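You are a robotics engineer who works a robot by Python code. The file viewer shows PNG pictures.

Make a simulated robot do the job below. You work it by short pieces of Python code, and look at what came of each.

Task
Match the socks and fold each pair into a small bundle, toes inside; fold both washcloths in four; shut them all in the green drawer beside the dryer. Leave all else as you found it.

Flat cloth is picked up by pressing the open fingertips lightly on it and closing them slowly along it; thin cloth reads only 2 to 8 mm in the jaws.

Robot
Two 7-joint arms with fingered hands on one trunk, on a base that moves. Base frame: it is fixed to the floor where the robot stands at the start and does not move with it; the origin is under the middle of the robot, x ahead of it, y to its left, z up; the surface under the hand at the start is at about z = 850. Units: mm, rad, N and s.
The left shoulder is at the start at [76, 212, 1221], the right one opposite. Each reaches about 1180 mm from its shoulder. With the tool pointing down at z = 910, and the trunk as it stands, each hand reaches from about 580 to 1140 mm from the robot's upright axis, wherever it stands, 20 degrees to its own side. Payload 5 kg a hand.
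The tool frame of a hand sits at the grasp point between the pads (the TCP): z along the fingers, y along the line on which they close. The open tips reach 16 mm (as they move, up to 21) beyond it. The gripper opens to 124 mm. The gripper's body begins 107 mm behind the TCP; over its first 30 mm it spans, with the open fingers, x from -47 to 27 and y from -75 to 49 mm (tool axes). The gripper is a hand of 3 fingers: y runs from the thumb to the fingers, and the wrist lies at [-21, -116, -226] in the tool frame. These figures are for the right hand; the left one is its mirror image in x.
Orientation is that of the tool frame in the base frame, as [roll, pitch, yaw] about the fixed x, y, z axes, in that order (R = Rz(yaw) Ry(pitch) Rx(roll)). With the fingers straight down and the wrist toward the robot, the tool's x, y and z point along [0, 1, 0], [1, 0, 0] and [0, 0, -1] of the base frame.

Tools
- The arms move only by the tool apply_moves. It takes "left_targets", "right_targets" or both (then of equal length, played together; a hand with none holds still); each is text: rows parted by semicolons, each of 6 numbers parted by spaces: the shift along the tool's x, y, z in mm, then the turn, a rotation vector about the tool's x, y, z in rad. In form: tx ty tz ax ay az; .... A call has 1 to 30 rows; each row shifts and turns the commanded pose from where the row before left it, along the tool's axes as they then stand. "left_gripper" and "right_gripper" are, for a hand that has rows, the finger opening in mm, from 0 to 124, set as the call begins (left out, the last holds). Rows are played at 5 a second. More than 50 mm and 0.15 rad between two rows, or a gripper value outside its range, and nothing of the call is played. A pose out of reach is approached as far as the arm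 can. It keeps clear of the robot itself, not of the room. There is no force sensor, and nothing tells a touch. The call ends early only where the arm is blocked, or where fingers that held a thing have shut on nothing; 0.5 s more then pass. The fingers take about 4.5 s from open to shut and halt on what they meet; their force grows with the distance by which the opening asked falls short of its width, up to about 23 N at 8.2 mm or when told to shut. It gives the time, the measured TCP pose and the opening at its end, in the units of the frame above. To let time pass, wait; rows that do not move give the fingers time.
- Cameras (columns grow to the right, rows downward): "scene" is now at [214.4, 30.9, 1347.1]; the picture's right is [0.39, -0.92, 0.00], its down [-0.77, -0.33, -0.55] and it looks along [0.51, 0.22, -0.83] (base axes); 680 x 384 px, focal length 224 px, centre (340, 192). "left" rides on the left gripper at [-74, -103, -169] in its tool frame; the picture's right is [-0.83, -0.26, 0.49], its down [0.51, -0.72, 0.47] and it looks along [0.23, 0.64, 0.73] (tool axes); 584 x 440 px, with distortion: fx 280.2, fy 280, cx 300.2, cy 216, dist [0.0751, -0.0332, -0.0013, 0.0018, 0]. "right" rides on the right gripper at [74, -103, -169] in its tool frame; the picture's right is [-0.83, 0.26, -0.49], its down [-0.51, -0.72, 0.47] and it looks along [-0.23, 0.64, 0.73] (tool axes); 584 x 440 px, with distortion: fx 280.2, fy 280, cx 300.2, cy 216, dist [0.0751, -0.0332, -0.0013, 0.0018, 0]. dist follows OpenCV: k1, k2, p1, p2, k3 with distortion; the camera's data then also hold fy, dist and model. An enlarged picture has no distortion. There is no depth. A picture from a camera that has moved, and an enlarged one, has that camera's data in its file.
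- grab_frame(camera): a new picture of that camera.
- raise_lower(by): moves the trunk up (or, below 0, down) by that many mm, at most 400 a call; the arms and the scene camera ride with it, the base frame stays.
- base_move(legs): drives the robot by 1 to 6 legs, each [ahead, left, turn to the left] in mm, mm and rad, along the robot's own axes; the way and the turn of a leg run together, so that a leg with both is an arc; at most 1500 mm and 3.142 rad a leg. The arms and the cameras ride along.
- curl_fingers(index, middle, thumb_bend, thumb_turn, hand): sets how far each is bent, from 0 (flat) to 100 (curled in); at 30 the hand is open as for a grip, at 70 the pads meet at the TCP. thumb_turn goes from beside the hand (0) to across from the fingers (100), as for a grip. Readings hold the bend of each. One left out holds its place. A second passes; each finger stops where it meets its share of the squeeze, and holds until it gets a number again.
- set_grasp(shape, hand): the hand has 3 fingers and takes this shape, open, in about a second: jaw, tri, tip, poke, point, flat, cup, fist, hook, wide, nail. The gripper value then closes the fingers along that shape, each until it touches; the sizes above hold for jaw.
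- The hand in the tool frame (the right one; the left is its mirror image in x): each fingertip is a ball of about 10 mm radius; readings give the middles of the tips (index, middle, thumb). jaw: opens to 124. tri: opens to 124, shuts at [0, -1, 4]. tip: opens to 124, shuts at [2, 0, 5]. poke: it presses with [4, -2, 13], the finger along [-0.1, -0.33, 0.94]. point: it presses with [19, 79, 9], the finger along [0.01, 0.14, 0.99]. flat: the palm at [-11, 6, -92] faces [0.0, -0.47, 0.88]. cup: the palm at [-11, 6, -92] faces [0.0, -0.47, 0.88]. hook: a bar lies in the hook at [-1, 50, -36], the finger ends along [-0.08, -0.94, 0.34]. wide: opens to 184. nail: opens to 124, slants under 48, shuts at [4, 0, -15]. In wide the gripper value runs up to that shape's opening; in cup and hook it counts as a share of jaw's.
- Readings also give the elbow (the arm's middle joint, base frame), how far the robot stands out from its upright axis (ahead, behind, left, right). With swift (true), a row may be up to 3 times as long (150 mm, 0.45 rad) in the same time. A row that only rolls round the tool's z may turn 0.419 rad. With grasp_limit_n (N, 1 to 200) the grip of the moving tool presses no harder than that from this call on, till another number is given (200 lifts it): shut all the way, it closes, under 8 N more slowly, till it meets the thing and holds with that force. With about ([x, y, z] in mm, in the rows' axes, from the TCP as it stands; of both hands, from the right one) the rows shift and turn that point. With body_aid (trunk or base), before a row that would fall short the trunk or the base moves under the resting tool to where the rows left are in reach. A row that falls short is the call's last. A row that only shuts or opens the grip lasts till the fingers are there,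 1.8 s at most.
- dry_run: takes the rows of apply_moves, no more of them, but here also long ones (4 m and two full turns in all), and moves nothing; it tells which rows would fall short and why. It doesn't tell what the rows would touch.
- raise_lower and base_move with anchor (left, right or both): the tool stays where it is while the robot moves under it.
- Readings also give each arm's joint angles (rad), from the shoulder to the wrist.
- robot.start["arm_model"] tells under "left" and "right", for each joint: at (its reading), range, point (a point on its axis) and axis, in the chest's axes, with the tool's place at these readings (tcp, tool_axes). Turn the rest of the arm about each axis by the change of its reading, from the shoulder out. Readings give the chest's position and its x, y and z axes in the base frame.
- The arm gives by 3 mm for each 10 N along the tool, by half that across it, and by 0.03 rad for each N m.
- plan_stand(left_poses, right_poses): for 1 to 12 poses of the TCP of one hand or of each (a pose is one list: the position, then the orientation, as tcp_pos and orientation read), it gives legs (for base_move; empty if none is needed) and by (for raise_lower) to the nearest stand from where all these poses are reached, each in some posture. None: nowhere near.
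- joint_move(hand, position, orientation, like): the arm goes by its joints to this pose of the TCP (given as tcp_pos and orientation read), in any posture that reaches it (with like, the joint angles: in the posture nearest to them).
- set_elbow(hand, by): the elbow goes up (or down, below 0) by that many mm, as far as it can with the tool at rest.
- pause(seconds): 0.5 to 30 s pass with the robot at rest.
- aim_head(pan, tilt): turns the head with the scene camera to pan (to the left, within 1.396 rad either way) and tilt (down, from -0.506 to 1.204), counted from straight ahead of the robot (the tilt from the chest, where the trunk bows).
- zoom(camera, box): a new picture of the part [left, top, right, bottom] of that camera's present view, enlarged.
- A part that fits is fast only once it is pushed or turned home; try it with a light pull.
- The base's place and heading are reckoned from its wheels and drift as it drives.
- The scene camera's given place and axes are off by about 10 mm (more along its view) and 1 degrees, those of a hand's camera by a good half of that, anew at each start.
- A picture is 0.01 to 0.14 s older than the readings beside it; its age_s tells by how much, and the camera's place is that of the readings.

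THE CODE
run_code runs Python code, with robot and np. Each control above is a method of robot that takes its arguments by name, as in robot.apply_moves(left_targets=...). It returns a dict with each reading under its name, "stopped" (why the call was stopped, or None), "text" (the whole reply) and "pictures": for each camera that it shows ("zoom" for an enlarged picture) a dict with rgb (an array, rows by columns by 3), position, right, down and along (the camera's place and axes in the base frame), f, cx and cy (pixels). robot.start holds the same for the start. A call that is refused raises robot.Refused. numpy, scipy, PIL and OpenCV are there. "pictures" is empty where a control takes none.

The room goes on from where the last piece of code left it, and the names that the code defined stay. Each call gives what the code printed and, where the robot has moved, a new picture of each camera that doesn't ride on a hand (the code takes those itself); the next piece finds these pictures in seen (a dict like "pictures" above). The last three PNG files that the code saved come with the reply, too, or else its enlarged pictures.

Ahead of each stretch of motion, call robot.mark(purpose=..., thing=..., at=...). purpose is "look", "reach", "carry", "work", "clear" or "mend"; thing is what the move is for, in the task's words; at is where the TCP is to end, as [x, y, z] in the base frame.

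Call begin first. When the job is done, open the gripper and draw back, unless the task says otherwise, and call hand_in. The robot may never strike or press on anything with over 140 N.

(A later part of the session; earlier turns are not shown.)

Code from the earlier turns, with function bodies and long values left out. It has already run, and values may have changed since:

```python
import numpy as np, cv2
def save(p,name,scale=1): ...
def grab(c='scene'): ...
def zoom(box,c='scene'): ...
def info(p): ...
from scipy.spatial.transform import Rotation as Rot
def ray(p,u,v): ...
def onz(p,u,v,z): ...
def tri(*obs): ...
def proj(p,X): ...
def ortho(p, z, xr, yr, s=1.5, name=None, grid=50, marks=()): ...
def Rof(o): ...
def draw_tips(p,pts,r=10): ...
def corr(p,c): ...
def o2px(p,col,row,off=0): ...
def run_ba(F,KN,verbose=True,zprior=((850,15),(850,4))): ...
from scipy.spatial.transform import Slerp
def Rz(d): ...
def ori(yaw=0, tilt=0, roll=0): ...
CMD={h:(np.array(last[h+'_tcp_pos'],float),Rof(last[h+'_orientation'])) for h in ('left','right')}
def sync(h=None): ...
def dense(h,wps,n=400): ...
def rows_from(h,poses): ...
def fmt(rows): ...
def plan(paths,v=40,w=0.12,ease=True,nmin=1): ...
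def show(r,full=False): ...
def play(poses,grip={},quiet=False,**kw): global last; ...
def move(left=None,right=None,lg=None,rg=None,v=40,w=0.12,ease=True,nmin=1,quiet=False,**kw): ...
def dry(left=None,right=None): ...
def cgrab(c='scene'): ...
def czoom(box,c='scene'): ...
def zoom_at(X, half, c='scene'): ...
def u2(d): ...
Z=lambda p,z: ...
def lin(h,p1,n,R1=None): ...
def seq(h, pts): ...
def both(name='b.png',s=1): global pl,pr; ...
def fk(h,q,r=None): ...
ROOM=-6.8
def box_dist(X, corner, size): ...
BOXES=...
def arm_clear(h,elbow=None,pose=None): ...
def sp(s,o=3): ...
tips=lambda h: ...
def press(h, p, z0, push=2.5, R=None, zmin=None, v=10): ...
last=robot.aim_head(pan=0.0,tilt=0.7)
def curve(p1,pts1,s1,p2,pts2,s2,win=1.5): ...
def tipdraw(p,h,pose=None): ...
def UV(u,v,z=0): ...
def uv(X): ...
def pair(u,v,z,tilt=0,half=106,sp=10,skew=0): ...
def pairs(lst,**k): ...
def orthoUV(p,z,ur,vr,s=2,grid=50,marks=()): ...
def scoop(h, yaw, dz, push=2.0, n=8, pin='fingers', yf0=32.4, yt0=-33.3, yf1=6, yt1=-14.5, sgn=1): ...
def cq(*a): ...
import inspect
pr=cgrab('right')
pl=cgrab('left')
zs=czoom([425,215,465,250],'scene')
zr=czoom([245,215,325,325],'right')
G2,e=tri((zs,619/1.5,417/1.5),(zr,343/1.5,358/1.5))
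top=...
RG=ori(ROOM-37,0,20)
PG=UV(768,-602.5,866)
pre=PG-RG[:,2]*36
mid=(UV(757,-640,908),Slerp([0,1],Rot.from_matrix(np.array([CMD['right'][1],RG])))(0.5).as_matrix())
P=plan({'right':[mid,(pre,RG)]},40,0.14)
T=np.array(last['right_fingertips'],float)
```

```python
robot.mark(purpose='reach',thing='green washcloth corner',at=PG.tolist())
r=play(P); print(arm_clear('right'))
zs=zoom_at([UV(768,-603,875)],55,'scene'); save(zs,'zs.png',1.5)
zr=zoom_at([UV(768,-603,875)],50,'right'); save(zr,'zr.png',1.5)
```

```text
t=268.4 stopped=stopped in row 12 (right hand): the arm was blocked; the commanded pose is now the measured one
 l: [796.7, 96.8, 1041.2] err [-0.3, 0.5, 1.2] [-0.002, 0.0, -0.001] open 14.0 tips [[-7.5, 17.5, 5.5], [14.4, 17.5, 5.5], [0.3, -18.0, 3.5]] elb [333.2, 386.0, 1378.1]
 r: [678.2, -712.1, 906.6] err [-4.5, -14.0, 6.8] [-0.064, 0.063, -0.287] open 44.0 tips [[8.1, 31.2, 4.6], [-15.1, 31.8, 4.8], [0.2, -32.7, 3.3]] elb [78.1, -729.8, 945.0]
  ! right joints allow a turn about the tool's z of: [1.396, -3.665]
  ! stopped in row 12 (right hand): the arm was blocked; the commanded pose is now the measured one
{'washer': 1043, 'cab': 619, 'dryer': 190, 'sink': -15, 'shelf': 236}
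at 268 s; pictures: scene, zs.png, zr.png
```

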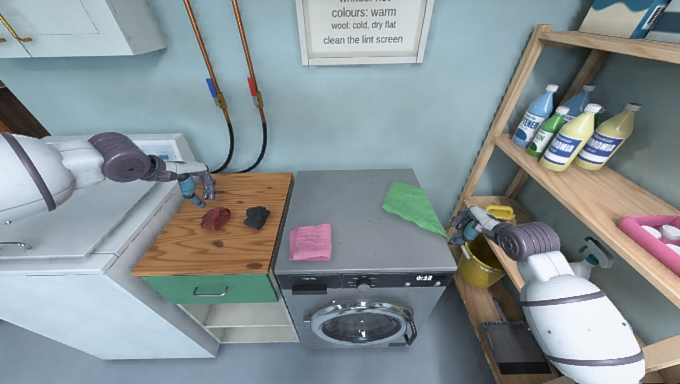

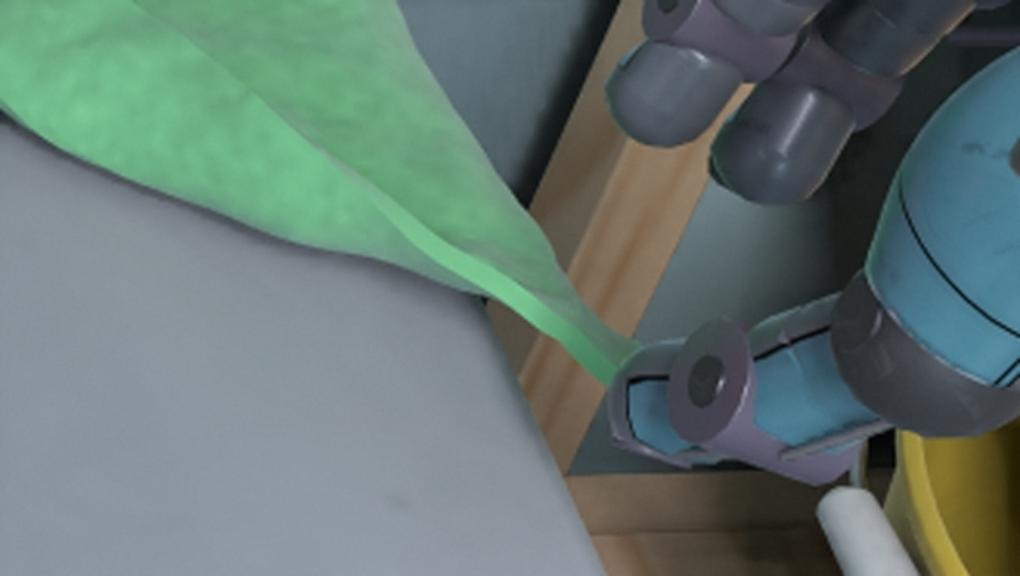

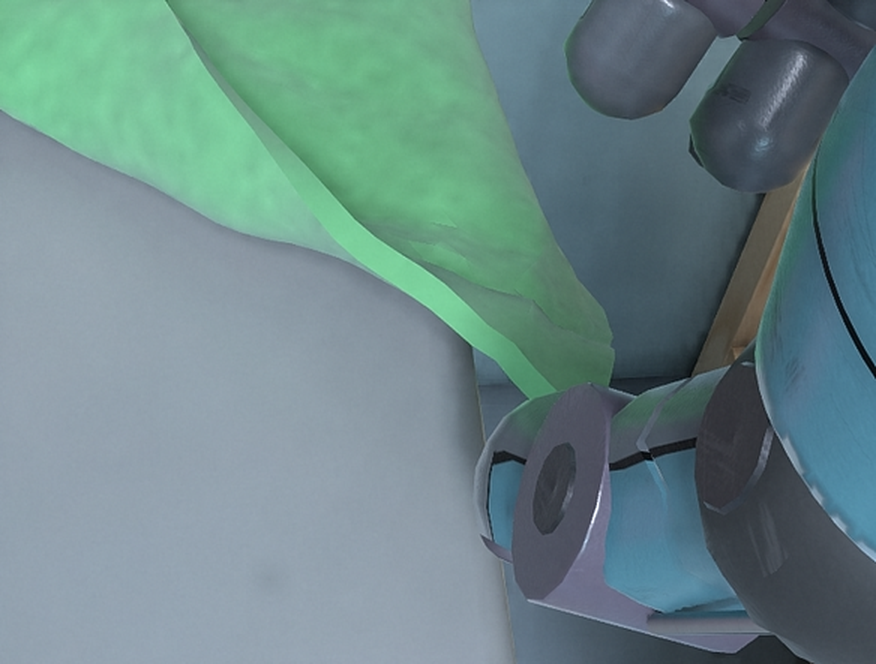

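```python
print(last['text'])
sync('right')
robot.mark(purpose='mend',thing='right elbow clear of the sink',at=CMD['right'][0].tolist())
last=robot.set_elbow(hand='right',by=260); show(last,True); print(arm_clear('right'))
print(BOXES)
```

```text
time_s: 268.4
left_tcp_pos: [796.7, 96.8, 1041.2]
left_orientation: [3.14, 0.0, 1.279]
left_opening: 14.0
left_shape: jaw
left_bend: [65.0, 65.0, 65.0, 100.0]
left_fingertips: [[-7.5, 17.5, 5.5], [14.4, 17.5, 5.5], [0.3, -18.0, 3.5]]
left_joint angles: [2.161, 1.281, -2.126, 1.855, 1.258, -0.728, 0.555]
left_elbow: [333.2, 386.0, 1378.1]
right_tcp_pos: [678.2, -712.1, 906.6]
right_orientation: [2.964, -0.387, 1.119]
right_opening: 44.0
right_shape: jaw
right_bend: [56.0, 56.0, 56.0, 100.0]
right_fingertips: [[8.1, 31.2, 4.6], [-15.1, 31.8, 4.8], [0.2, -32.7, 3.3]]
right_joint angles: [0.276, 0.581, 0.079, 1.97, 0.487, -1.079, 0.679]
right_elbow: [78.1, -729.8, 945.0]
right joints allow a turn about the tool's z of: [1.396, -3.665]
trunk travel left (down, up): [-526.0, 37.0]
robot x, y, heading: [59.4, -245.4, -0.118]
stands out: [760.0, 260.0, 750.0, 560.0]
chest position: [73.7, -249.3, 1348.1]
chest axes: [[0.959, -0.1141, -0.2594], [0.1182, 0.993, 0.0002], [0.2575, -0.0309, 0.9658]]
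head pan, tilt: [0.0, 0.7]
stopped in row 12 (right hand): the arm was blocked; the commanded pose is now the measured one
t=271.1 stopped=None
 l: [797.0, 96.9, 1040.7] err [-0.0, 0.6, 0.7] [0.001, -0.002, 0.001] open 14.0 tips [[-7.5, 17.5, 5.5], [14.4, 17.5, 5.5], [0.3, -18.0, 3.5]] elb [334.0, 386.1, 1378.0] q [2.161, 1.281, -2.126, 1.855, 1.258, -0.728, 0.555]
 r: [678.1, -712.2, 906.7] err [-0.1, -0.1, 0.1] [0.001, -0.001, -0.003] open 44.0 tips [[8.1, 31.2, 4.6], [-15.1, 31.8, 4.8], [0.2, -32.7, 3.3]] elb [113.1, -918.1, 1201.0] q [0.738, 1.264, -0.881, 1.97, 0.38, -0.723, 1.583]
 base [59.4, -245.5, -0.118] chest [74.1, -249.1, 1348.0] [0.9589, -0.1143, -0.2598] head [0.0, 0.7]
{'washer': 1087, 'cab': 658, 'dryer': 184, 'sink': 181, 'shelf': 114}
{'washer': ([663, 396, 950], [650, 690, -950]), 'cab': ([640, -68, 850], [570, 450, -850]), 'dryer': ([615, -90, 850], [600, -600, -850]), 'sink': ([265, -688, 890], [-560, -600, -890]), 'shelf': ([293, -1022, 2000], [1000, -400, -2000])}
at 271 s; pictures: scene
```

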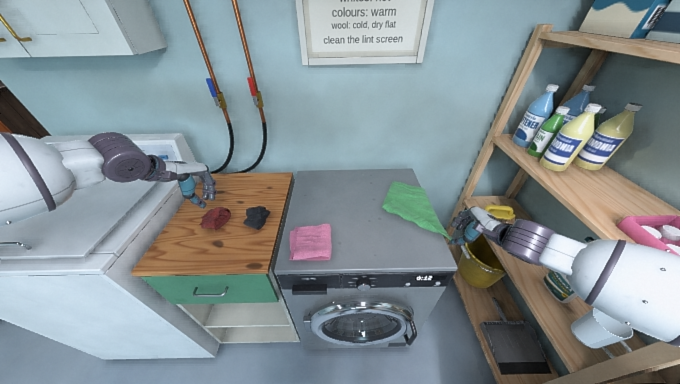

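```python
import os
from scipy.optimize import least_squares
def perr(h,q,p_,R_,off=None):
    pts,R=fk(h,q); e=np.r_[(p_-pts[-1]),Rot.from_matrix(R_@R.T).as_rotvec()*300]
    return e
def jac(h,q):
    J=np.zeros((6,7)); p0,R0__=fk(h,q)
    for i in range(7):
        d=np.array(q,float); d[i]+=1e-5; p1,R1=fk(h,d)
        J[:3,i]=(p1[-1]-p0[-1])/1e-5; J[3:,i]=Rot.from_matrix(R1@R0__.T).as_rotvec()/1e-5*300
    return J
def follow(h,poses,q=None,W=None):
    q=np.array(last[h+'_joint angles'] if q is None else q,float); out=[]; W=np.ones(7) if W is None else np.array(W,float)
    for p_,R_ in poses:
        for k in range(4):
            J=jac(h,q)*W; q=q+W*(J.T@np.linalg.solve(J@J.T+1*np.eye(6),perr(h,q,p_,R_)))
        out.append((q.copy(),fk(h,q)[0][3]))
    return out
q1=np.array([0.276, 0.581, 0.079, 1.97, 0.487, -1.079, 0.679])
print(fk('right',q1)[0][3], fk('right',last['right_joint angles'])[0][[3,-1]])
p0,R0s=UV(755,-660,893),ori(ROOM+52,44)
s=least_squares(lambda q: np.r_[perr('right',q,p0,R0s),0.1*(fk('right',q)[0][3]-[91,-849,1060])],q1); q0=s.x; print(q0.round(2),s.fun.round(1))
for q,e in follow('right',P['right'],q0): print(q.round(2),e.round())
```

```text
[  77.589 -729.642  945.023] [[ 113.087 -917.828 1201.361]
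 [ 678.353 -713.182  907.159]]
[ 0.38  0.94 -0.21  1.42  2.44 -0.9  -1.63] [-0.  0.  0. -0. -0. -0. -0.  0.  0.]
[ 0.35  0.95 -0.21  1.45  2.44 -0.83 -1.59] [  83. -852. 1065.]
[ 0.31  0.99 -0.22  1.52  2.44 -0.69 -1.49] [  70. -860. 1076.]
[ 0.28  1.04 -0.25  1.61  2.42 -0.52 -1.35] [  58. -873. 1095.]
[ 0.28  1.12 -0.33  1.69  2.4  -0.33 -1.19] [  55. -889. 1125.]
[ 0.37  1.23 -0.51  1.76  2.38 -0.12 -1.  ] [  65. -909. 1170.]
[ 0.75  1.35 -1.01  1.82  2.48  0.09 -0.89] [  93. -928. 1232.]
[ 1.22  1.37 -1.53  1.87  2.76  0.25 -0.98] [ 119. -933. 1270.]
[ 1.37  1.36 -1.68  1.92  3.05  0.38 -1.14] [ 131. -933. 1279.]
[ 1.44  1.34 -1.73  1.95  3.24  0.52 -1.2 ] [ 143. -932. 1282.]
[ 1.47  1.31 -1.75  1.97  3.38  0.65 -1.22] [ 157. -929. 1282.]
[ 1.5   1.28 -1.75  1.98  3.51  0.78 -1.21] [ 174. -925. 1281.]
[ 1.51  1.25 -1.74  1.98  3.6   0.88 -1.19] [ 188. -922. 1279.]
[ 1.52  1.23 -1.74  1.97  3.64  0.93 -1.17] [ 196. -919. 1278.]
at 271 s; pictures: none, as the robot has not moved
```

```python
s=least_squares(lambda q: np.r_[perr('right',q,p0,R0s),0.1*(fk('right',q)[0][3]-[91,-849,1060])],[0.38,0.94,-0.21,1.42,-0.7,0.9,1.51]); q0=s.x; print(q0.round(2),s.fun.round(1))
for q,e in follow('right',P['right'],q0): print(q.round(2),e.round())
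print()
for q,e in follow('right',P['right'][9::-1],q1): print(q.round(2),e.round())
print()
P2=plan({'right':[(pre,RG)]},40,0.12)
for q,e in follow('right',P2['right']): print(q.round(2),e.round())
```

```text
[ 0.38  0.94 -0.21  1.42 -0.7   0.9   1.51] [-0.  0.  0. -0. -0. -0. -0.  0.  0.]
[ 0.35  0.95 -0.21  1.45 -0.7   0.83  1.55] [  83. -852. 1065.]
[ 0.31  0.99 -0.22  1.52 -0.7   0.69  1.65] [  70. -860. 1076.]
[ 0.28  1.04 -0.25  1.61 -0.72  0.52  1.79] [  58. -873. 1095.]
[ 0.28  1.12 -0.32  1.69 -0.74  0.33  1.95] [  55. -889. 1125.]
[ 0.37  1.23 -0.51  1.76 -0.76  0.12  2.14] [  65. -909. 1170.]
[ 0.75  1.35 -1.01  1.82 -0.66 -0.09  2.26] [  93. -928. 1232.]
[ 1.22  1.37 -1.53  1.87 -0.38 -0.25  2.16] [ 119. -933. 1270.]
[ 1.37  1.36 -1.68  1.92 -0.1  -0.38  2.01] [ 131. -933. 1279.]
[ 1.44  1.34 -1.73  1.95  0.1  -0.52  1.94] [ 143. -932. 1282.]
[ 1.47  1.31 -1.75  1.97  0.24 -0.65  1.92] [ 157. -929. 1282.]
[ 1.5   1.28 -1.75  1.98  0.36 -0.78  1.93] [ 174. -925. 1281.]
[ 1.51  1.25 -1.74  1.98  0.45 -0.88  1.96] [ 189. -922. 1279.]
[ 1.52  1.23 -1.74  1.97  0.5  -0.93  1.97] [ 196. -919. 1278.]

[ 0.28  0.58  0.07  1.97  0.49 -1.07  0.67] [  79. -729.  945.]
[ 0.24  0.63  0.08  1.95  0.61 -0.93  0.55] [  61. -749.  959.]
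[ 0.21  0.7   0.07  1.92  0.76 -0.78  0.4 ] [  46. -772.  978.]
[ 0.18  0.79  0.04  1.87  0.96 -0.63  0.21] [  36. -800. 1005.]
[ 0.17  0.89 -0.03  1.82  1.24 -0.47 -0.06] [  33. -833. 1041.]
[ 0.19  0.96 -0.09  1.76  1.66 -0.41 -0.49] [  36. -850. 1064.]
[ 0.2   0.89 -0.03  1.69  1.9  -0.54 -0.87] [  42. -833. 1040.]
[ 0.24  0.82  0.02  1.61  2.   -0.71 -1.1 ] [  54. -813. 1017.]
[ 0.28  0.78  0.05  1.52  2.07 -0.87 -1.29] [  71. -801. 1004.]
[ 0.33  0.76  0.05  1.45  2.11 -1.   -1.41] [  88. -796.  999.]

[ 0.76  1.23 -0.88  1.98  0.42 -0.84  1.61] [ 124. -913. 1190.]
[ 0.78  1.2  -0.88  1.98  0.45 -0.96  1.64] [ 136. -908. 1180.]
[ 0.81  1.16 -0.87  1.97  0.49 -1.07  1.67] [ 149. -901. 1169.]
at 271 s; pictures: none, as the robot has not moved
```

```python
robot.mark(purpose='reach',thing='green washcloth corner',at=PG.tolist())
r=play(P2); print(arm_clear('right'))
zs=zoom_at([UV(768,-603,875)],55,'scene'); save(zs,'zs.png',1.5)
zr=zoom_at([UV(768,-603,875)],50,'right'); 
def drawp(p,pose,h='right',T=None):
    P_,R=pose; T=np.array(last[h+'_fingertips'] if T is None else T,float); return draw_tips(p,[P_+R@t for t in T])
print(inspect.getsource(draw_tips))
save(drawp(zr,(PG,RG)),'zr.png',1.5)
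```

```text
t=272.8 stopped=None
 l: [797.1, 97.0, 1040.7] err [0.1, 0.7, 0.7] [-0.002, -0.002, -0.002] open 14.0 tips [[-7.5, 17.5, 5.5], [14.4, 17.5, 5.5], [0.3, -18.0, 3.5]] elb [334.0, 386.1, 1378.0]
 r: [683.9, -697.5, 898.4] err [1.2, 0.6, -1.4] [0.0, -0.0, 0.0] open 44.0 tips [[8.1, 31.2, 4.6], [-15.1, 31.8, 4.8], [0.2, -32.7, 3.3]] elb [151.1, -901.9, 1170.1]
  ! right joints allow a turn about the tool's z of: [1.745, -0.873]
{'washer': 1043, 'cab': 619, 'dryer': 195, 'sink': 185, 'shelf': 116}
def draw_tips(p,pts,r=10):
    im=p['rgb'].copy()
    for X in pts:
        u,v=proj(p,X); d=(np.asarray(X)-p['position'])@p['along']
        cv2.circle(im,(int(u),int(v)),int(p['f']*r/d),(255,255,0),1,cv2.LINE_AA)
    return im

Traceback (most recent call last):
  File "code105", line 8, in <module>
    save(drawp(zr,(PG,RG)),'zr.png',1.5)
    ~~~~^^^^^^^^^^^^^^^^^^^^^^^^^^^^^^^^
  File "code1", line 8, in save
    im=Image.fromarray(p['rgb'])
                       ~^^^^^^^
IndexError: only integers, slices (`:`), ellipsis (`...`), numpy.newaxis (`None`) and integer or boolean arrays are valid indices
at 273 s; pictures: scene, zs.png
```

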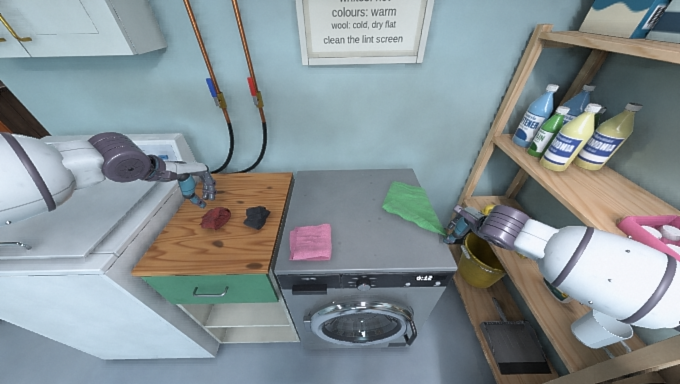

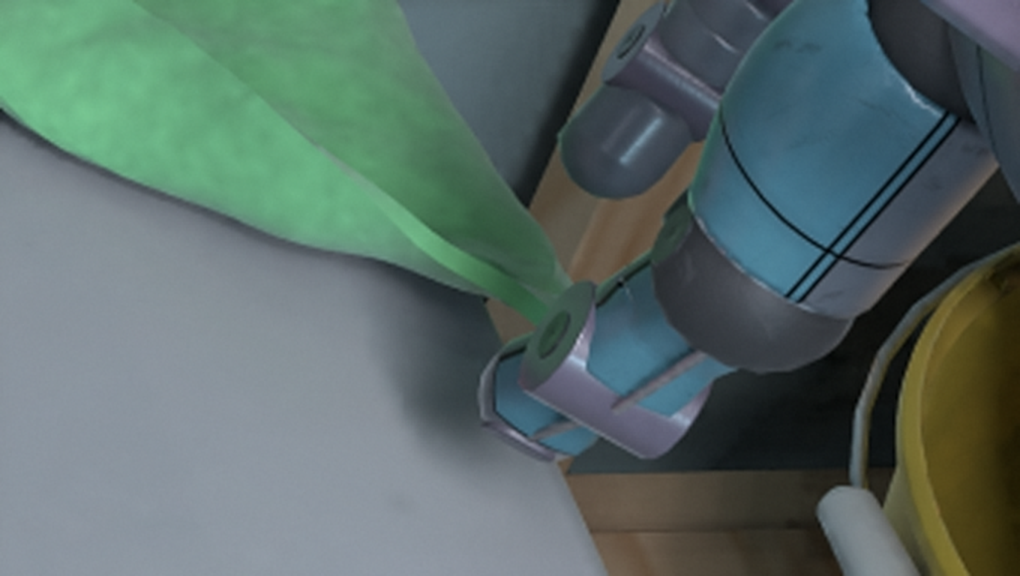

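```python
PG=UV(768,-602.5,867)
r=move(right=[(PG,RG)],v=18); print(arm_clear('right'))
zs=zoom_at([UV(768,-603,868)],45,'scene'); save(zs,'zs.png',1.5)
zr=zoom_at([UV(768,-603,868)],45,'right'); save(zr,'zr.png',1.5)
```

```text
t=273.9 stopped=None
 l: [795.6, 97.4, 1040.8] err [-1.4, 1.1, 0.8] [-0.002, -0.002, -0.0] open 14.0 tips [[-7.5, 17.5, 5.5], [14.4, 17.5, 5.5], [0.3, -18.0, 3.5]] elb [334.0, 386.1, 1378.0]
 r: [691.1, -690.0, 870.1] err [-0.2, -0.8, 3.1] [0.005, -0.0, 0.002] open 44.5 tips [[8.1, 31.2, 4.6], [-15.1, 31.8, 4.8], [0.2, -32.7, 3.3]] elb [158.9, -891.1, 1150.1]
  ! right joints allow a turn about the tool's z of: [1.92, -0.873]
{'washer': 1029, 'cab': 598, 'dryer': 162, 'sink': 163, 'shelf': 117}
at 274 s; pictures: scene, zs.png, zr.png
```

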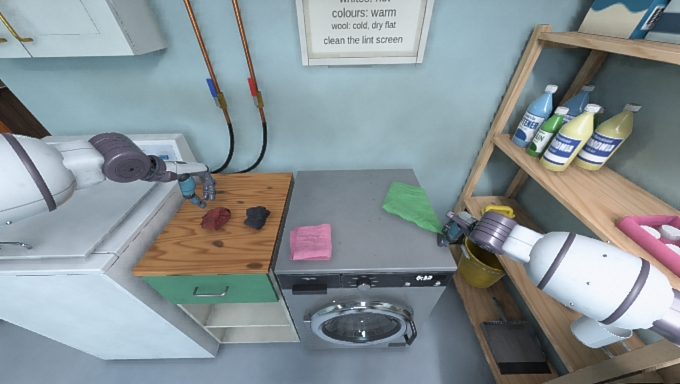

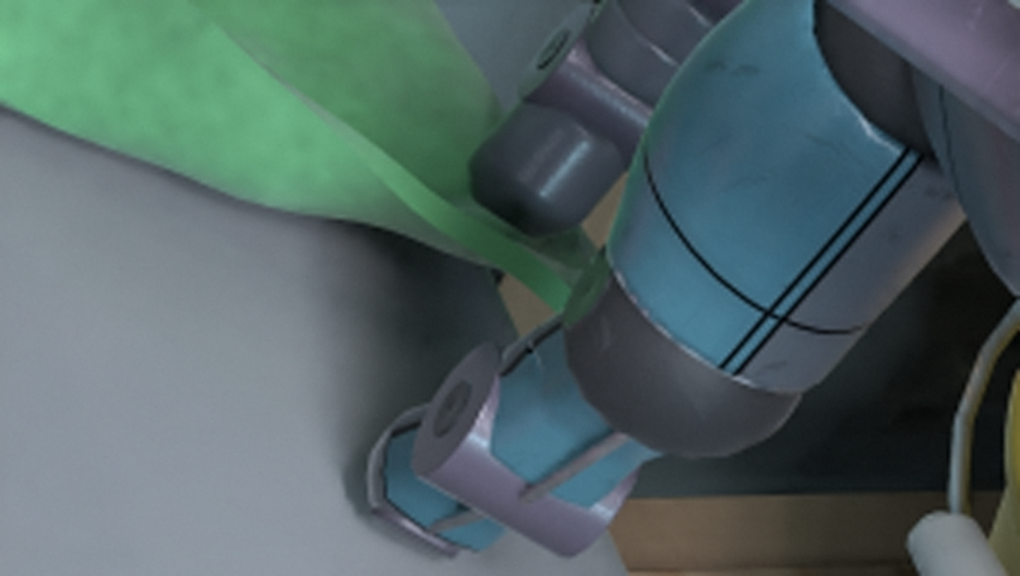

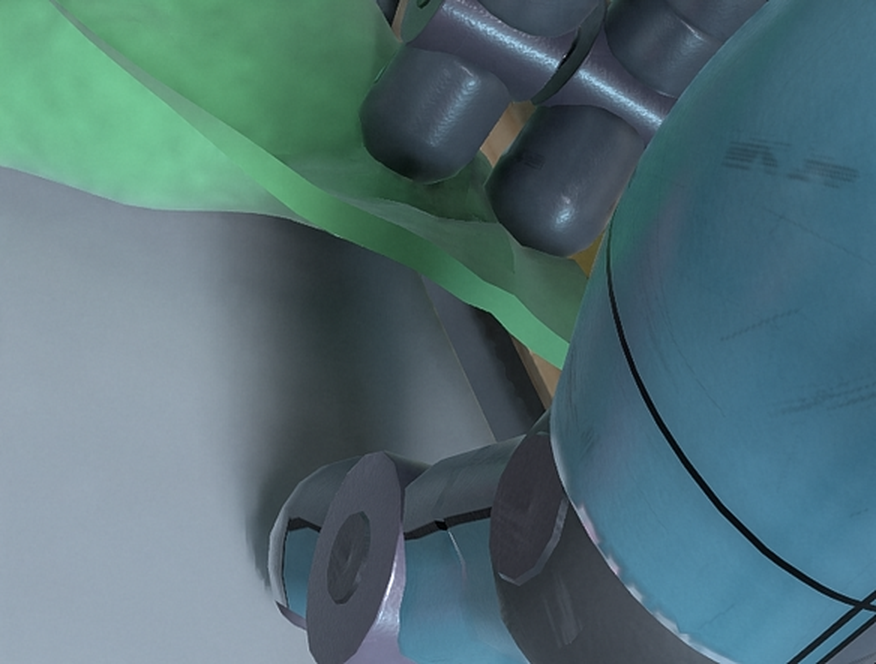

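```python
robot.mark(purpose='reach',thing='green washcloth corner',at=PG.tolist())
PG2=UV(767,-601.5,869.3)
r=play({'right':seq('right',[(PG2,2),(PG2,8)])},{'right':0})
zs=zoom_at([UV(768,-603,868)],45,'scene'); save(zs,'zs.png',1.5)
zr=zoom_at([UV(768,-603,868)],45,'right'); save(zr,'zr.png',1.5)
```

```text
t=276.5 stopped=None
 l: [796.7, 96.6, 1041.1] err [-0.3, 0.3, 1.1] [-0.002, 0.0, -0.0] open 14.0 tips [[-7.5, 17.5, 5.5], [14.4, 17.5, 5.5], [0.3, -18.0, 3.5]] elb [334.0, 386.1, 1378.0]
 r: [691.9, -690.3, 871.5] err [1.5, -2.2, 2.2] [-0.004, -0.0, 0.0] open 0.0 tips [[11.3, 4.4, 5.7], [-14.8, 12.7, 3.7], [1.3, -11.9, 5.7]] elb [158.9, -891.1, 1150.1]
  ! right joints allow a turn about the tool's z of: [1.92, -0.873]
at 276 s; pictures: scene, zs.png, zr.png
```

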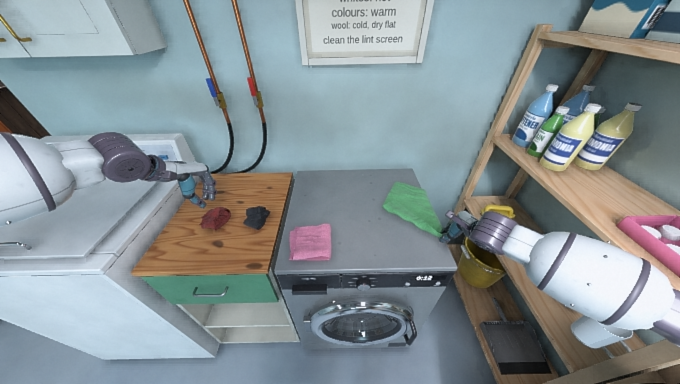

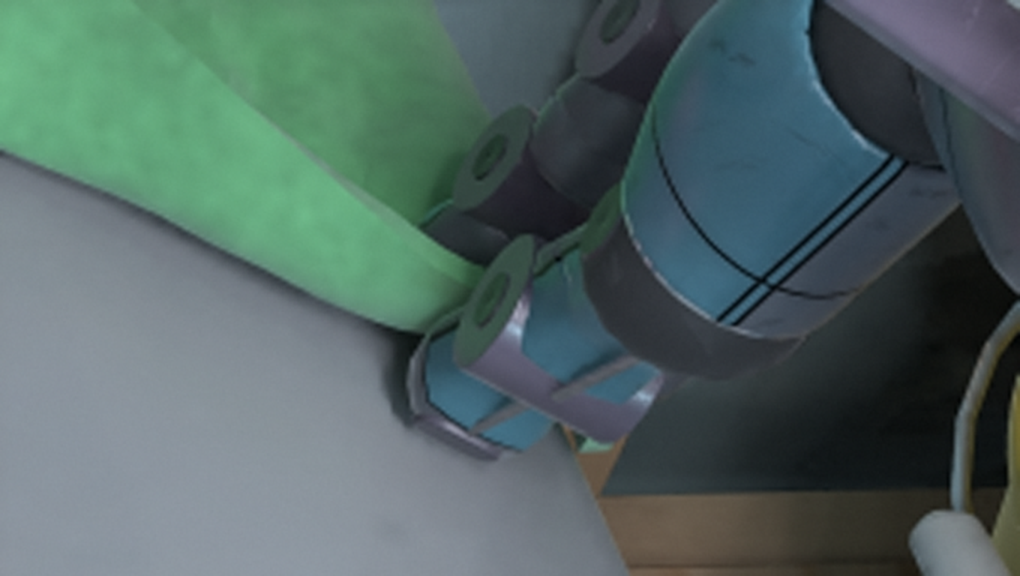

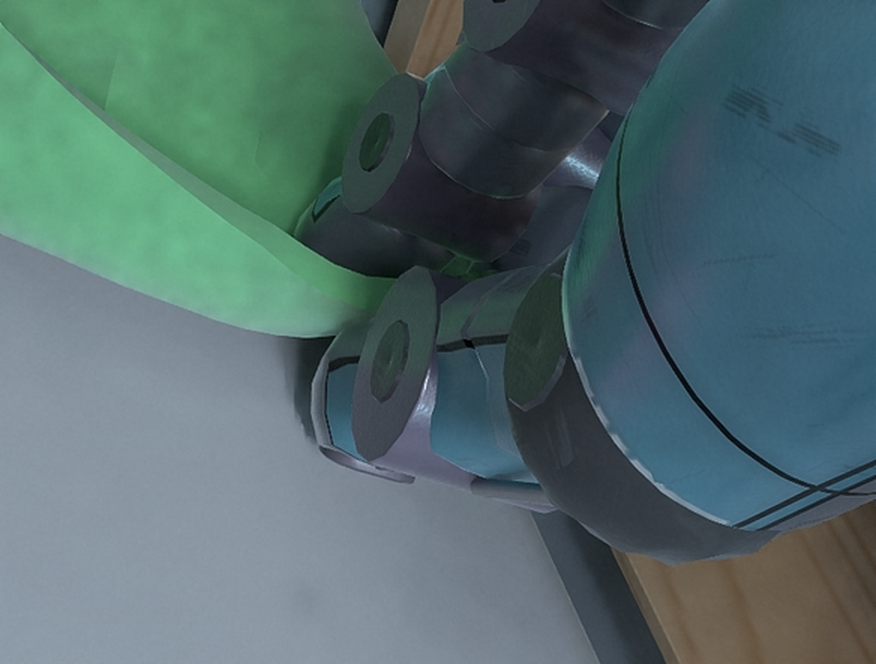

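```python
robot.mark(purpose='carry',thing='green washcloth',at=UV(778,-582,900).tolist())
r=move(right=[(UV(769,-598,882),RG),(UV(778,-582,902),RG)],v=10); print(arm_clear('right'))
zs=zoom_at([UV(790,-580,885)],70,'scene'); save(zs,'zs.png',1.5)
zr=zoom_at([UV(778,-582,895)],60,'right'); save(zr,'zr.png',1.5)
```

```text
t=277.9 stopped=None
 l: [796.9, 96.9, 1041.0] err [-0.1, 0.6, 1.0] [-0.002, -0.002, -0.0] open 14.0 tips [[-7.5, 17.5, 5.5], [14.4, 17.5, 5.5], [0.3, -18.0, 3.5]] elb [334.0, 386.1, 1378.0]
 r: [704.5, -670.1, 901.3] err [0.9, -0.1, -0.7] [-0.0, -0.0, 0.002] open 0.0 tips [[9.4, 7.3, 5.3], [-15.8, 10.4, 3.5], [-1.5, -10.9, 3.9]] elb [176.2, -887.9, 1150.1]
  ! right joints allow a turn about the tool's z of: [1.745, -0.873]
{'washer': 1013, 'cab': 591, 'dryer': 197, 'sink': 182, 'shelf': 108}
at 278 s; pictures: scene, zs.png, zr.png
```

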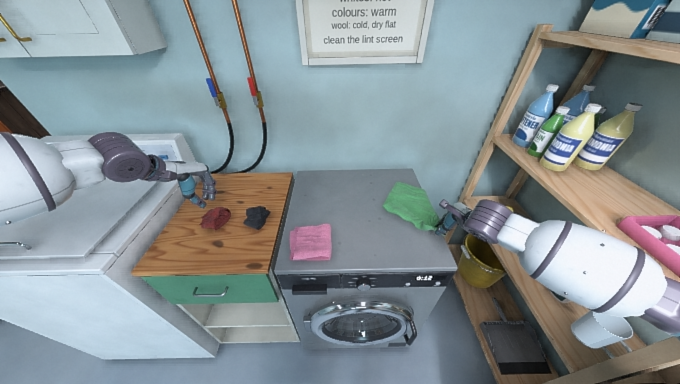

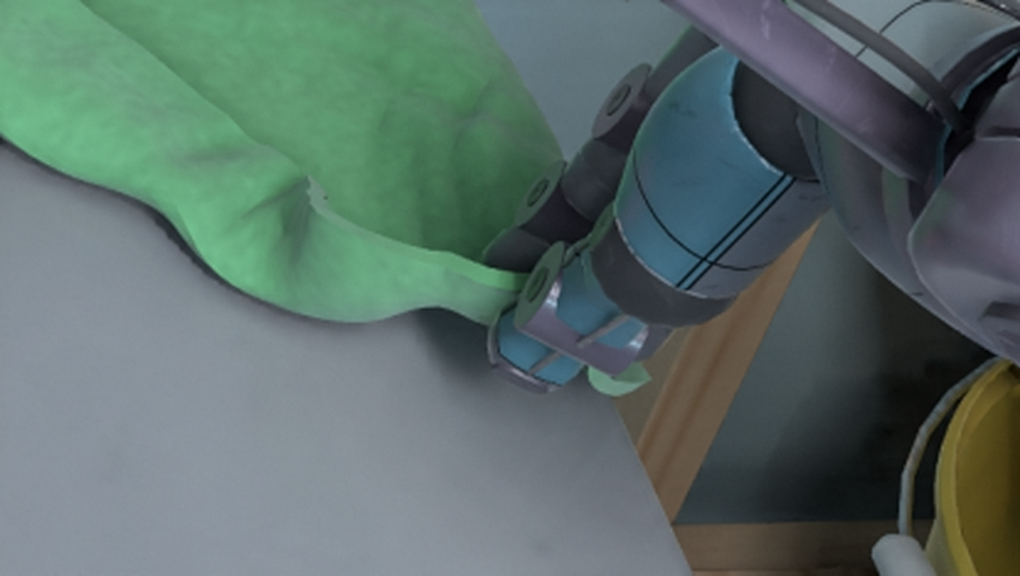

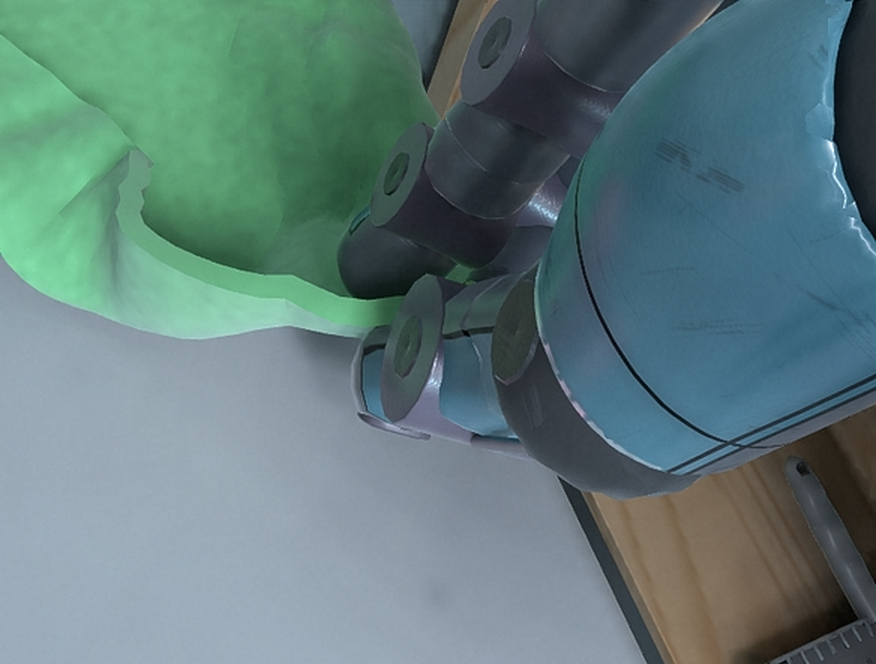

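```python
print(uv([59.4,-245.5,0]), last['right_joint angles'], last['chest position'])
path=[(UV(790,-545,960),ori(ROOM-25,3,14)),(UV(820,-480,1070),ori(ROOM-5,8,5)),(UV(860,-440,1200),ori(ROOM+10,12,0))]
dry(right=path)
P=plan({'right':path},35,0.1)
for q,e in follow('right',P['right'])[::2]: print(q.round(2),e.round())
```

```text
[  88.1 -236.7    0. ] [0.859, 1.087, -0.899, 1.953, 0.471, -1.127, 1.669] [74.2, -248.9, 1347.8]
every row is in reach
right fingertips at the last pose, as now bent (base frame): [[810.0, -529.0, 1195.0], [814.0, -553.0, 1199.0], [793.0, -540.0, 1193.0]]
[ 0.88  1.09 -0.9   1.96  0.49 -1.14  1.63] [ 180. -888. 1153.]
[ 0.98  1.06 -0.93  1.99  0.55 -1.19  1.44] [ 205. -885. 1163.]
[ 1.09  1.02 -0.95  2.01  0.61 -1.24  1.25] [ 237. -877. 1173.]
[ 1.22  0.97 -0.96  2.01  0.68 -1.28  1.05] [ 274. -867. 1189.]
[ 1.32  0.93 -0.95  1.98  0.76 -1.3   0.9 ] [ 304. -857. 1209.]
[ 1.42  0.89 -0.94  1.93  0.84 -1.31  0.76] [ 330. -847. 1231.]
at 278 s; pictures: scene
```

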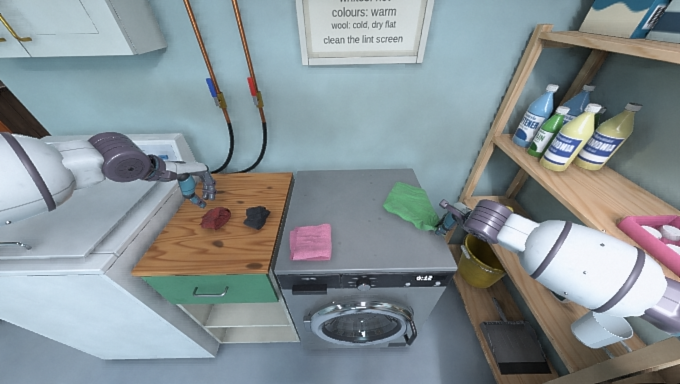

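```python
robot.mark(purpose='carry',thing='green washcloth',at=UV(860,-440,1200).tolist())
lp=[(UV(780,130,1042),ori(ROOM-15,4)),(UV(780,10,1045),ori(ROOM-25,12)),(UV(790,-120,1045),ori(ROOM-35,22))]
r=move(left=lp,right=path,lg=50,v=24,w=0.08); print(arm_clear('right'),arm_clear('left'))
zs=zoom_at([UV(860,-440,1200),UV(860,-440,860)],110,'scene'); save(zs,'zs.png',1.5)
both('b.png',1.3)
```

```text
t=281.7 stopped=None
 l: [770.8, -212.0, 1046.3] err [0.6, 0.7, 1.3] [0.0, -0.0, 0.001] open 48.0 tips [[-7.8, 35.2, 5.0], [14.8, 34.7, 5.1], [0.5, -36.5, 3.0]] elb [446.0, 308.9, 1337.0]
 r: [803.3, -539.2, 1199.6] err [1.4, -0.5, -0.4] [-0.001, 0.003, 0.001] open 0.0 tips [[9.7, 7.3, 6.2], [-15.8, 10.4, 3.5], [0.6, -11.1, 4.2]] elb [336.0, -845.0, 1235.9]
  ! left joints allow a turn about the tool's z of: [0.524, -2.443]
  ! right joints allow a turn about the tool's z of: [2.269, -3.491]
{'washer': 999, 'cab': 679, 'dryer': 390, 'sink': 287, 'shelf': 111} {'washer': 363, 'cab': 301, 'dryer': 302, 'sink': 732, 'shelf': 928}
at 282 s; pictures: scene, zs.png, b.png
```

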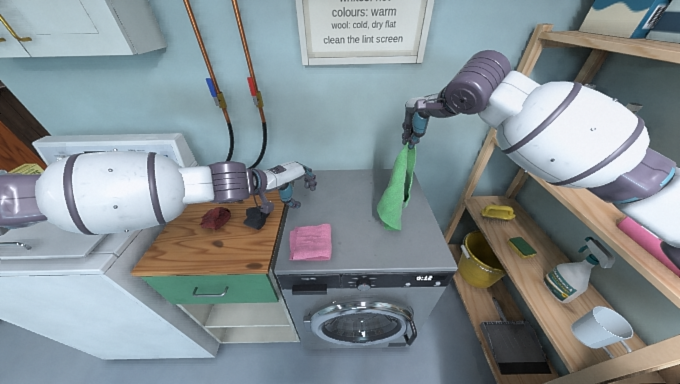

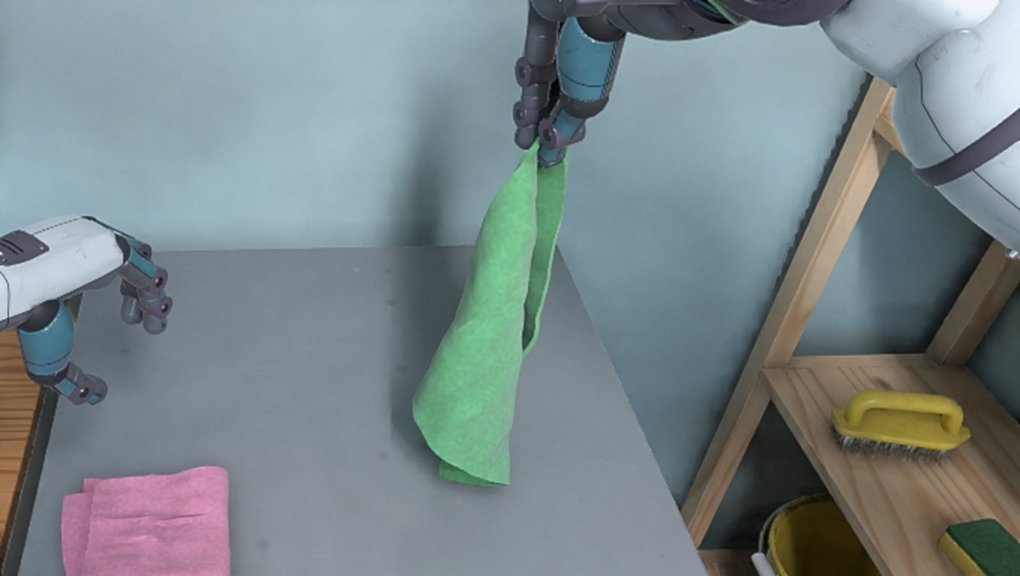

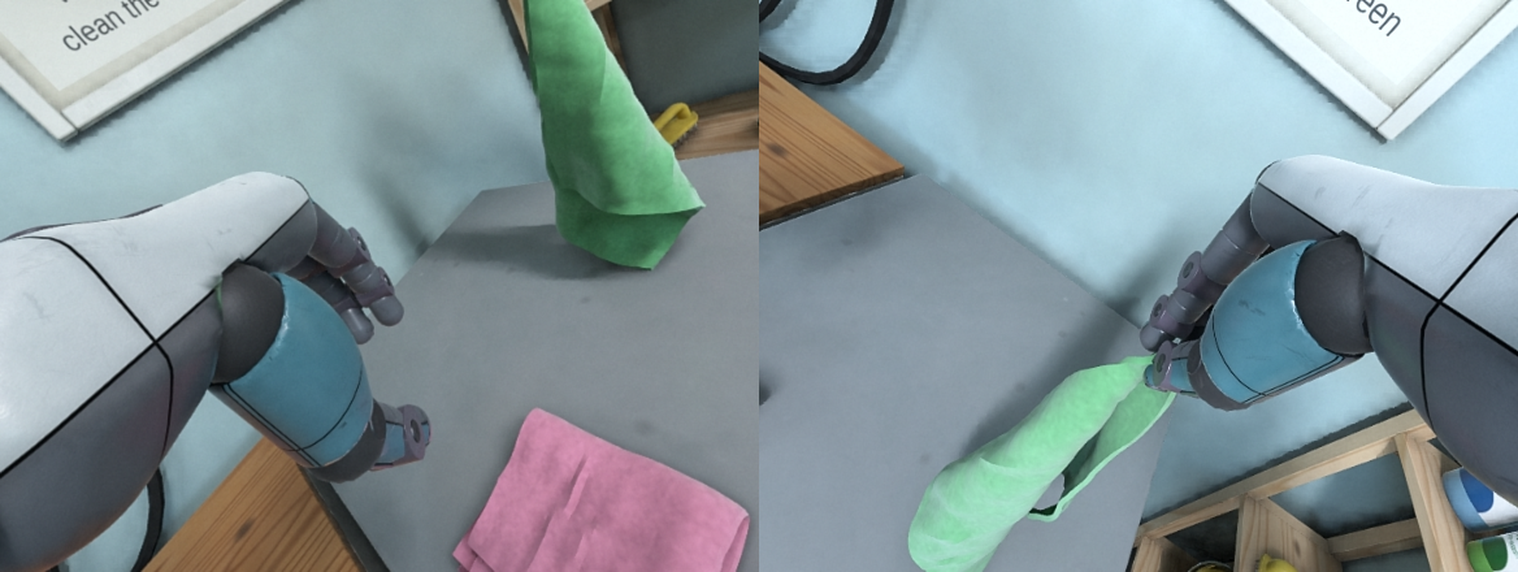

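```python
G1,e=tri((zs,508/1.5,485/1.5),(pl,703/1.3,207/1.3)); print(uv(G1),e)
zs=zoom_at([G1+[30,20,30]],90,'scene'); save(zs,'zs.png',1.5)
zl=zoom_at([G1+[30,20,10]],80,'left'); save(zl,'zl.png',1.5)
zr=zoom_at([UV(860,-440,1190),UV(860,-440,1100)],30,'right'); save(zr,'zr.png',1.5)
```

```text
[ 780.2 -444.5  900.5] [0.1, 0.1]
at 285 s; pictures: zs.png, zl.png, zr.png
```

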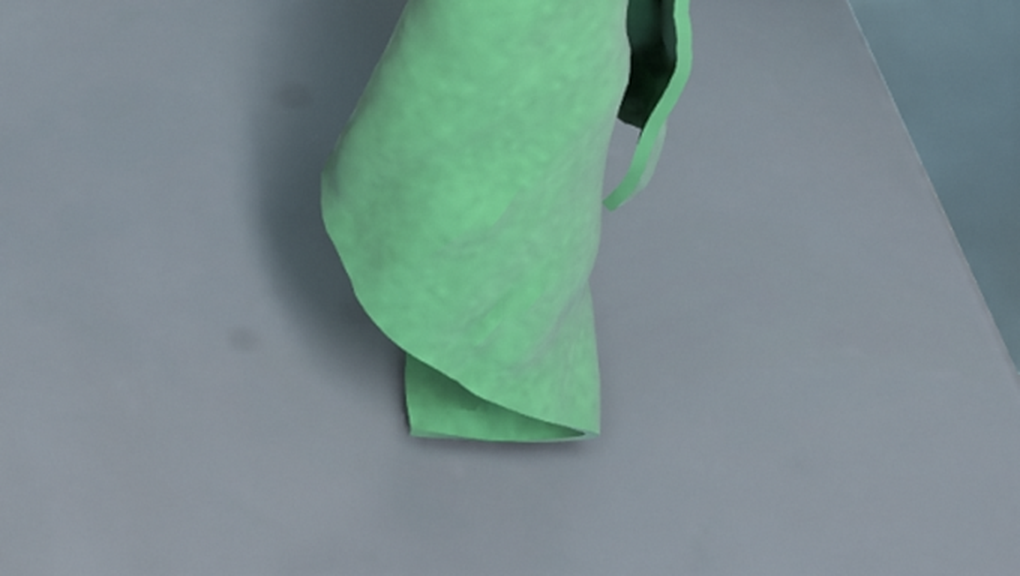

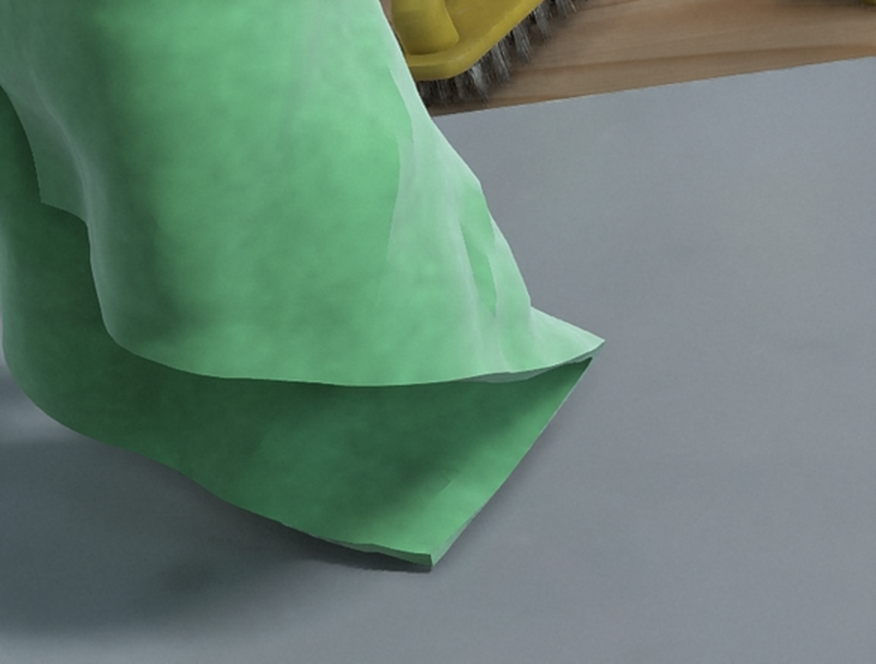

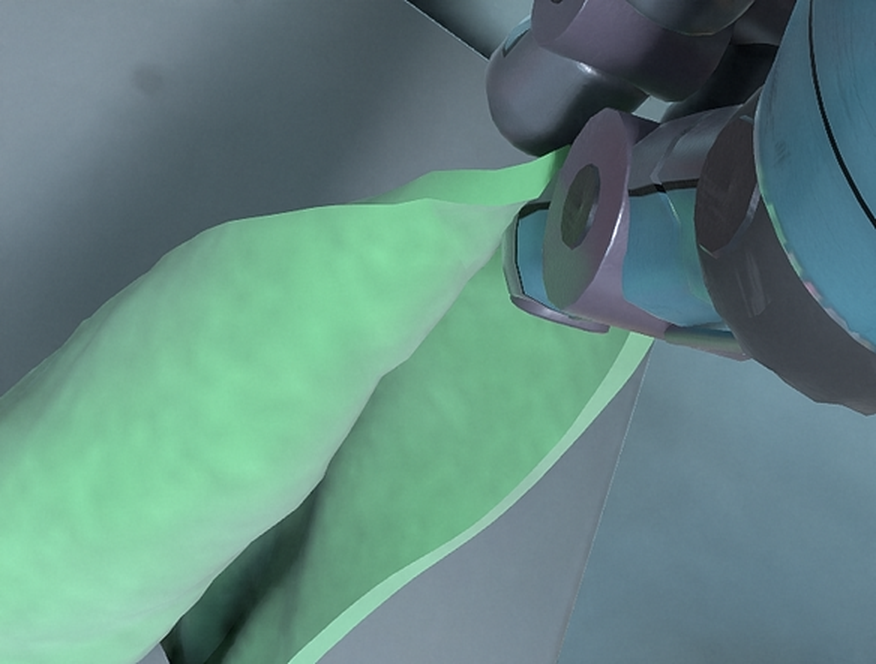

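```python
G1,e=tri((zs,322/1.5,180/1.5),(zl,42/1.5,203/1.5)); print(uv(G1),e)
G3,e=tri((zs,608/1.5,205/1.5),(pr,1033/1.3-584,517/1.3)); print('G3',uv(G3),e)
G4,e=tri((zs,412/1.5,433/1.5),(zl,432/1.5,560/1.5)); print('G4',uv(G4),e)
edge=cq(zl,[(110,340),(170,370),(260,380),(370,386),(480,378),(600,345)],1.5,zs,[(335,245),(357,295),(395,342),(460,383),(520,410),(598,432)],1.5)
zs=zoom_at([G1],70,'scene'); save(zs,'zs.png',1.5)
zl=zoom_at([G1+[0,0,30]],80,'left'); save(zl,'zl.png',1.5)
zr=zoom_at([G1],80,'right'); save(zr,'zr.png',1.5)
```

```text
[ 823.6 -354.4  990.9] [18.3, 18.3]
G3 [ 855.  -464.2  921.4] [2.7, 2.7]
G4 [ 812.2 -397.   859.5] [0.3, 0.3]
[[834.8, -365.6, 946.3], [829.8, -366.4, 940.9], [814.8, -368.2, 939.1], [798.6, -376.1, 931.7], [786.7, -391.3, 922.2], [790.4, -447.5, 885.1]]
at 285 s; pictures: zs.png, zl.png, zr.png
```

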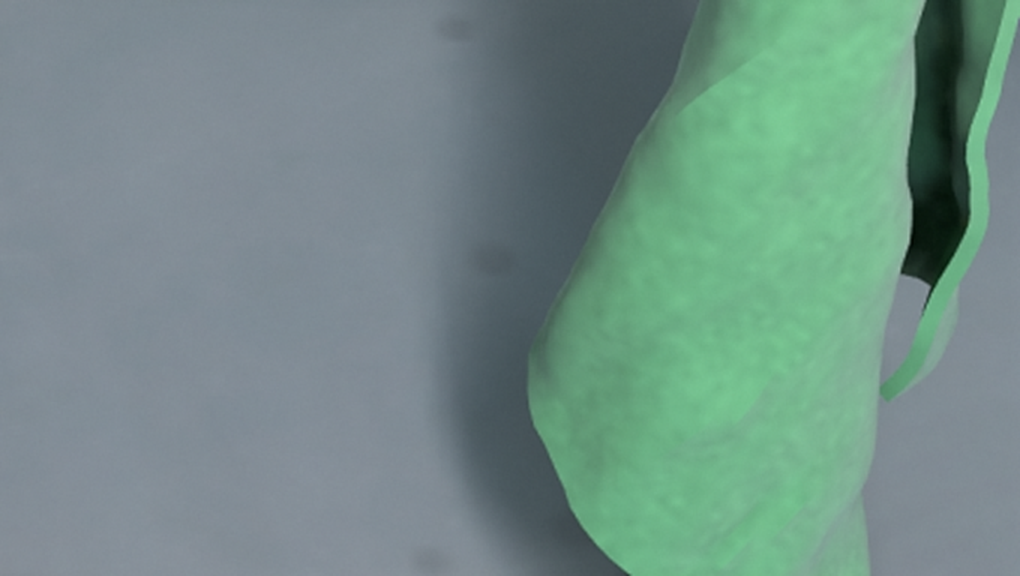

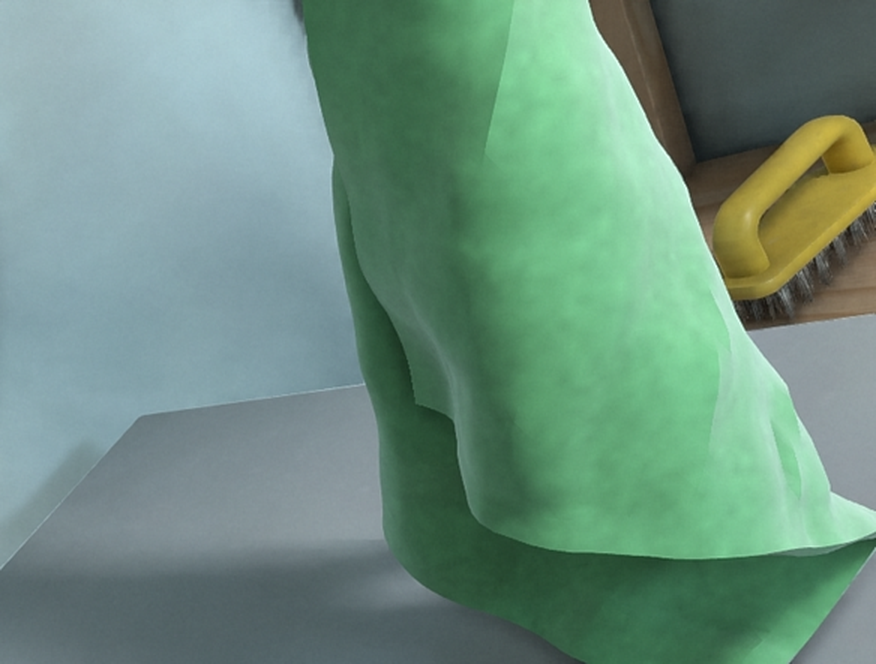

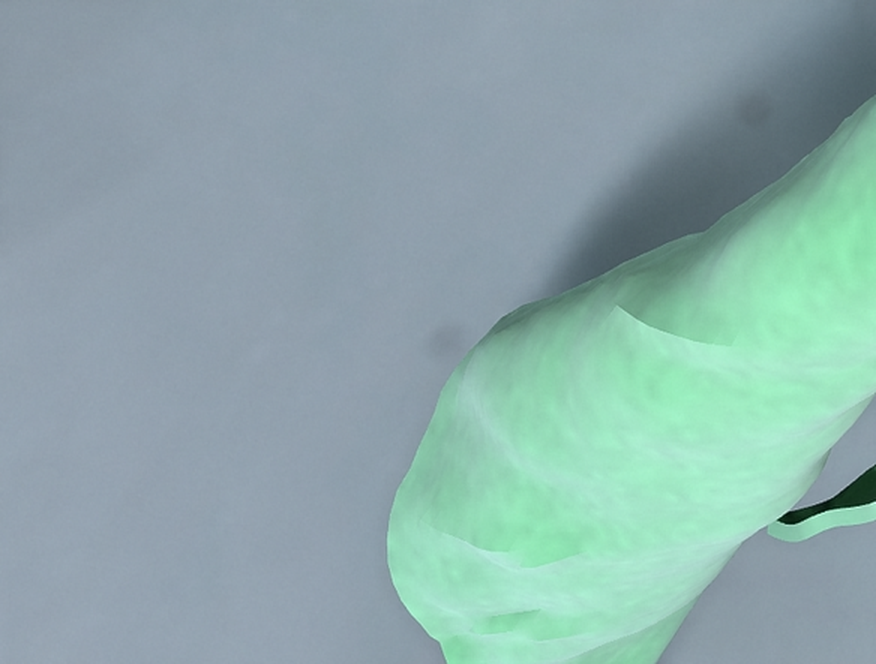

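```python
path=[(UV(850,-440,1222),ori(ROOM+50,10,0)),(UV(830,-440,1235),ori(ROOM+105,8,0))]
dry(right=path)
P=plan({'right':path},35,0.1)
print(last['right_joint angles'])
for q,e in follow('right',P['right'])[::2]: print(q.round(2),e.round())
print(arm_clear('right',e,P['right'][-1]))
```

```text
every row is in reach
right fingertips at the last pose, as now bent (base frame): [[762.0, -529.0, 1230.0], [786.0, -523.0, 1233.0], [774.0, -545.0, 1229.0]]
[1.44, 0.876, -0.937, 1.916, 0.866, -1.302, 0.728]
[ 1.44  0.88 -0.93  1.91  0.9  -1.28  0.68] [ 334. -847. 1237.]
[ 1.45  0.9  -0.92  1.87  1.05 -1.2   0.48] [ 327. -853. 1243.]
[ 1.46  0.91 -0.9   1.82  1.24 -1.16  0.22] [ 326. -855. 1247.]
[ 1.47  0.9  -0.89  1.74  1.42 -1.16 -0.03] [ 330. -852. 1248.]
[ 1.47  0.87 -0.87  1.67  1.59 -1.21 -0.28] [ 340. -845. 1248.]
[ 1.49  0.84 -0.85  1.58  1.72 -1.3  -0.5 ] [ 355. -835. 1249.]
[ 1.51  0.79 -0.85  1.5   1.82 -1.41 -0.7 ] [ 372. -821. 1251.]
[ 1.53  0.74 -0.85  1.41  1.89 -1.54 -0.88] [ 391. -806. 1255.]
[ 1.56  0.69 -0.86  1.32  1.95 -1.67 -1.03] [ 410. -789. 1261.]
[ 1.58  0.66 -0.86  1.27  1.97 -1.75 -1.12] [ 421. -778. 1265.]
{'washer': 1098, 'cab': 750, 'dryer': 373, 'sink': 340, 'shelf': 188}
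at 285 s; pictures: scene
```

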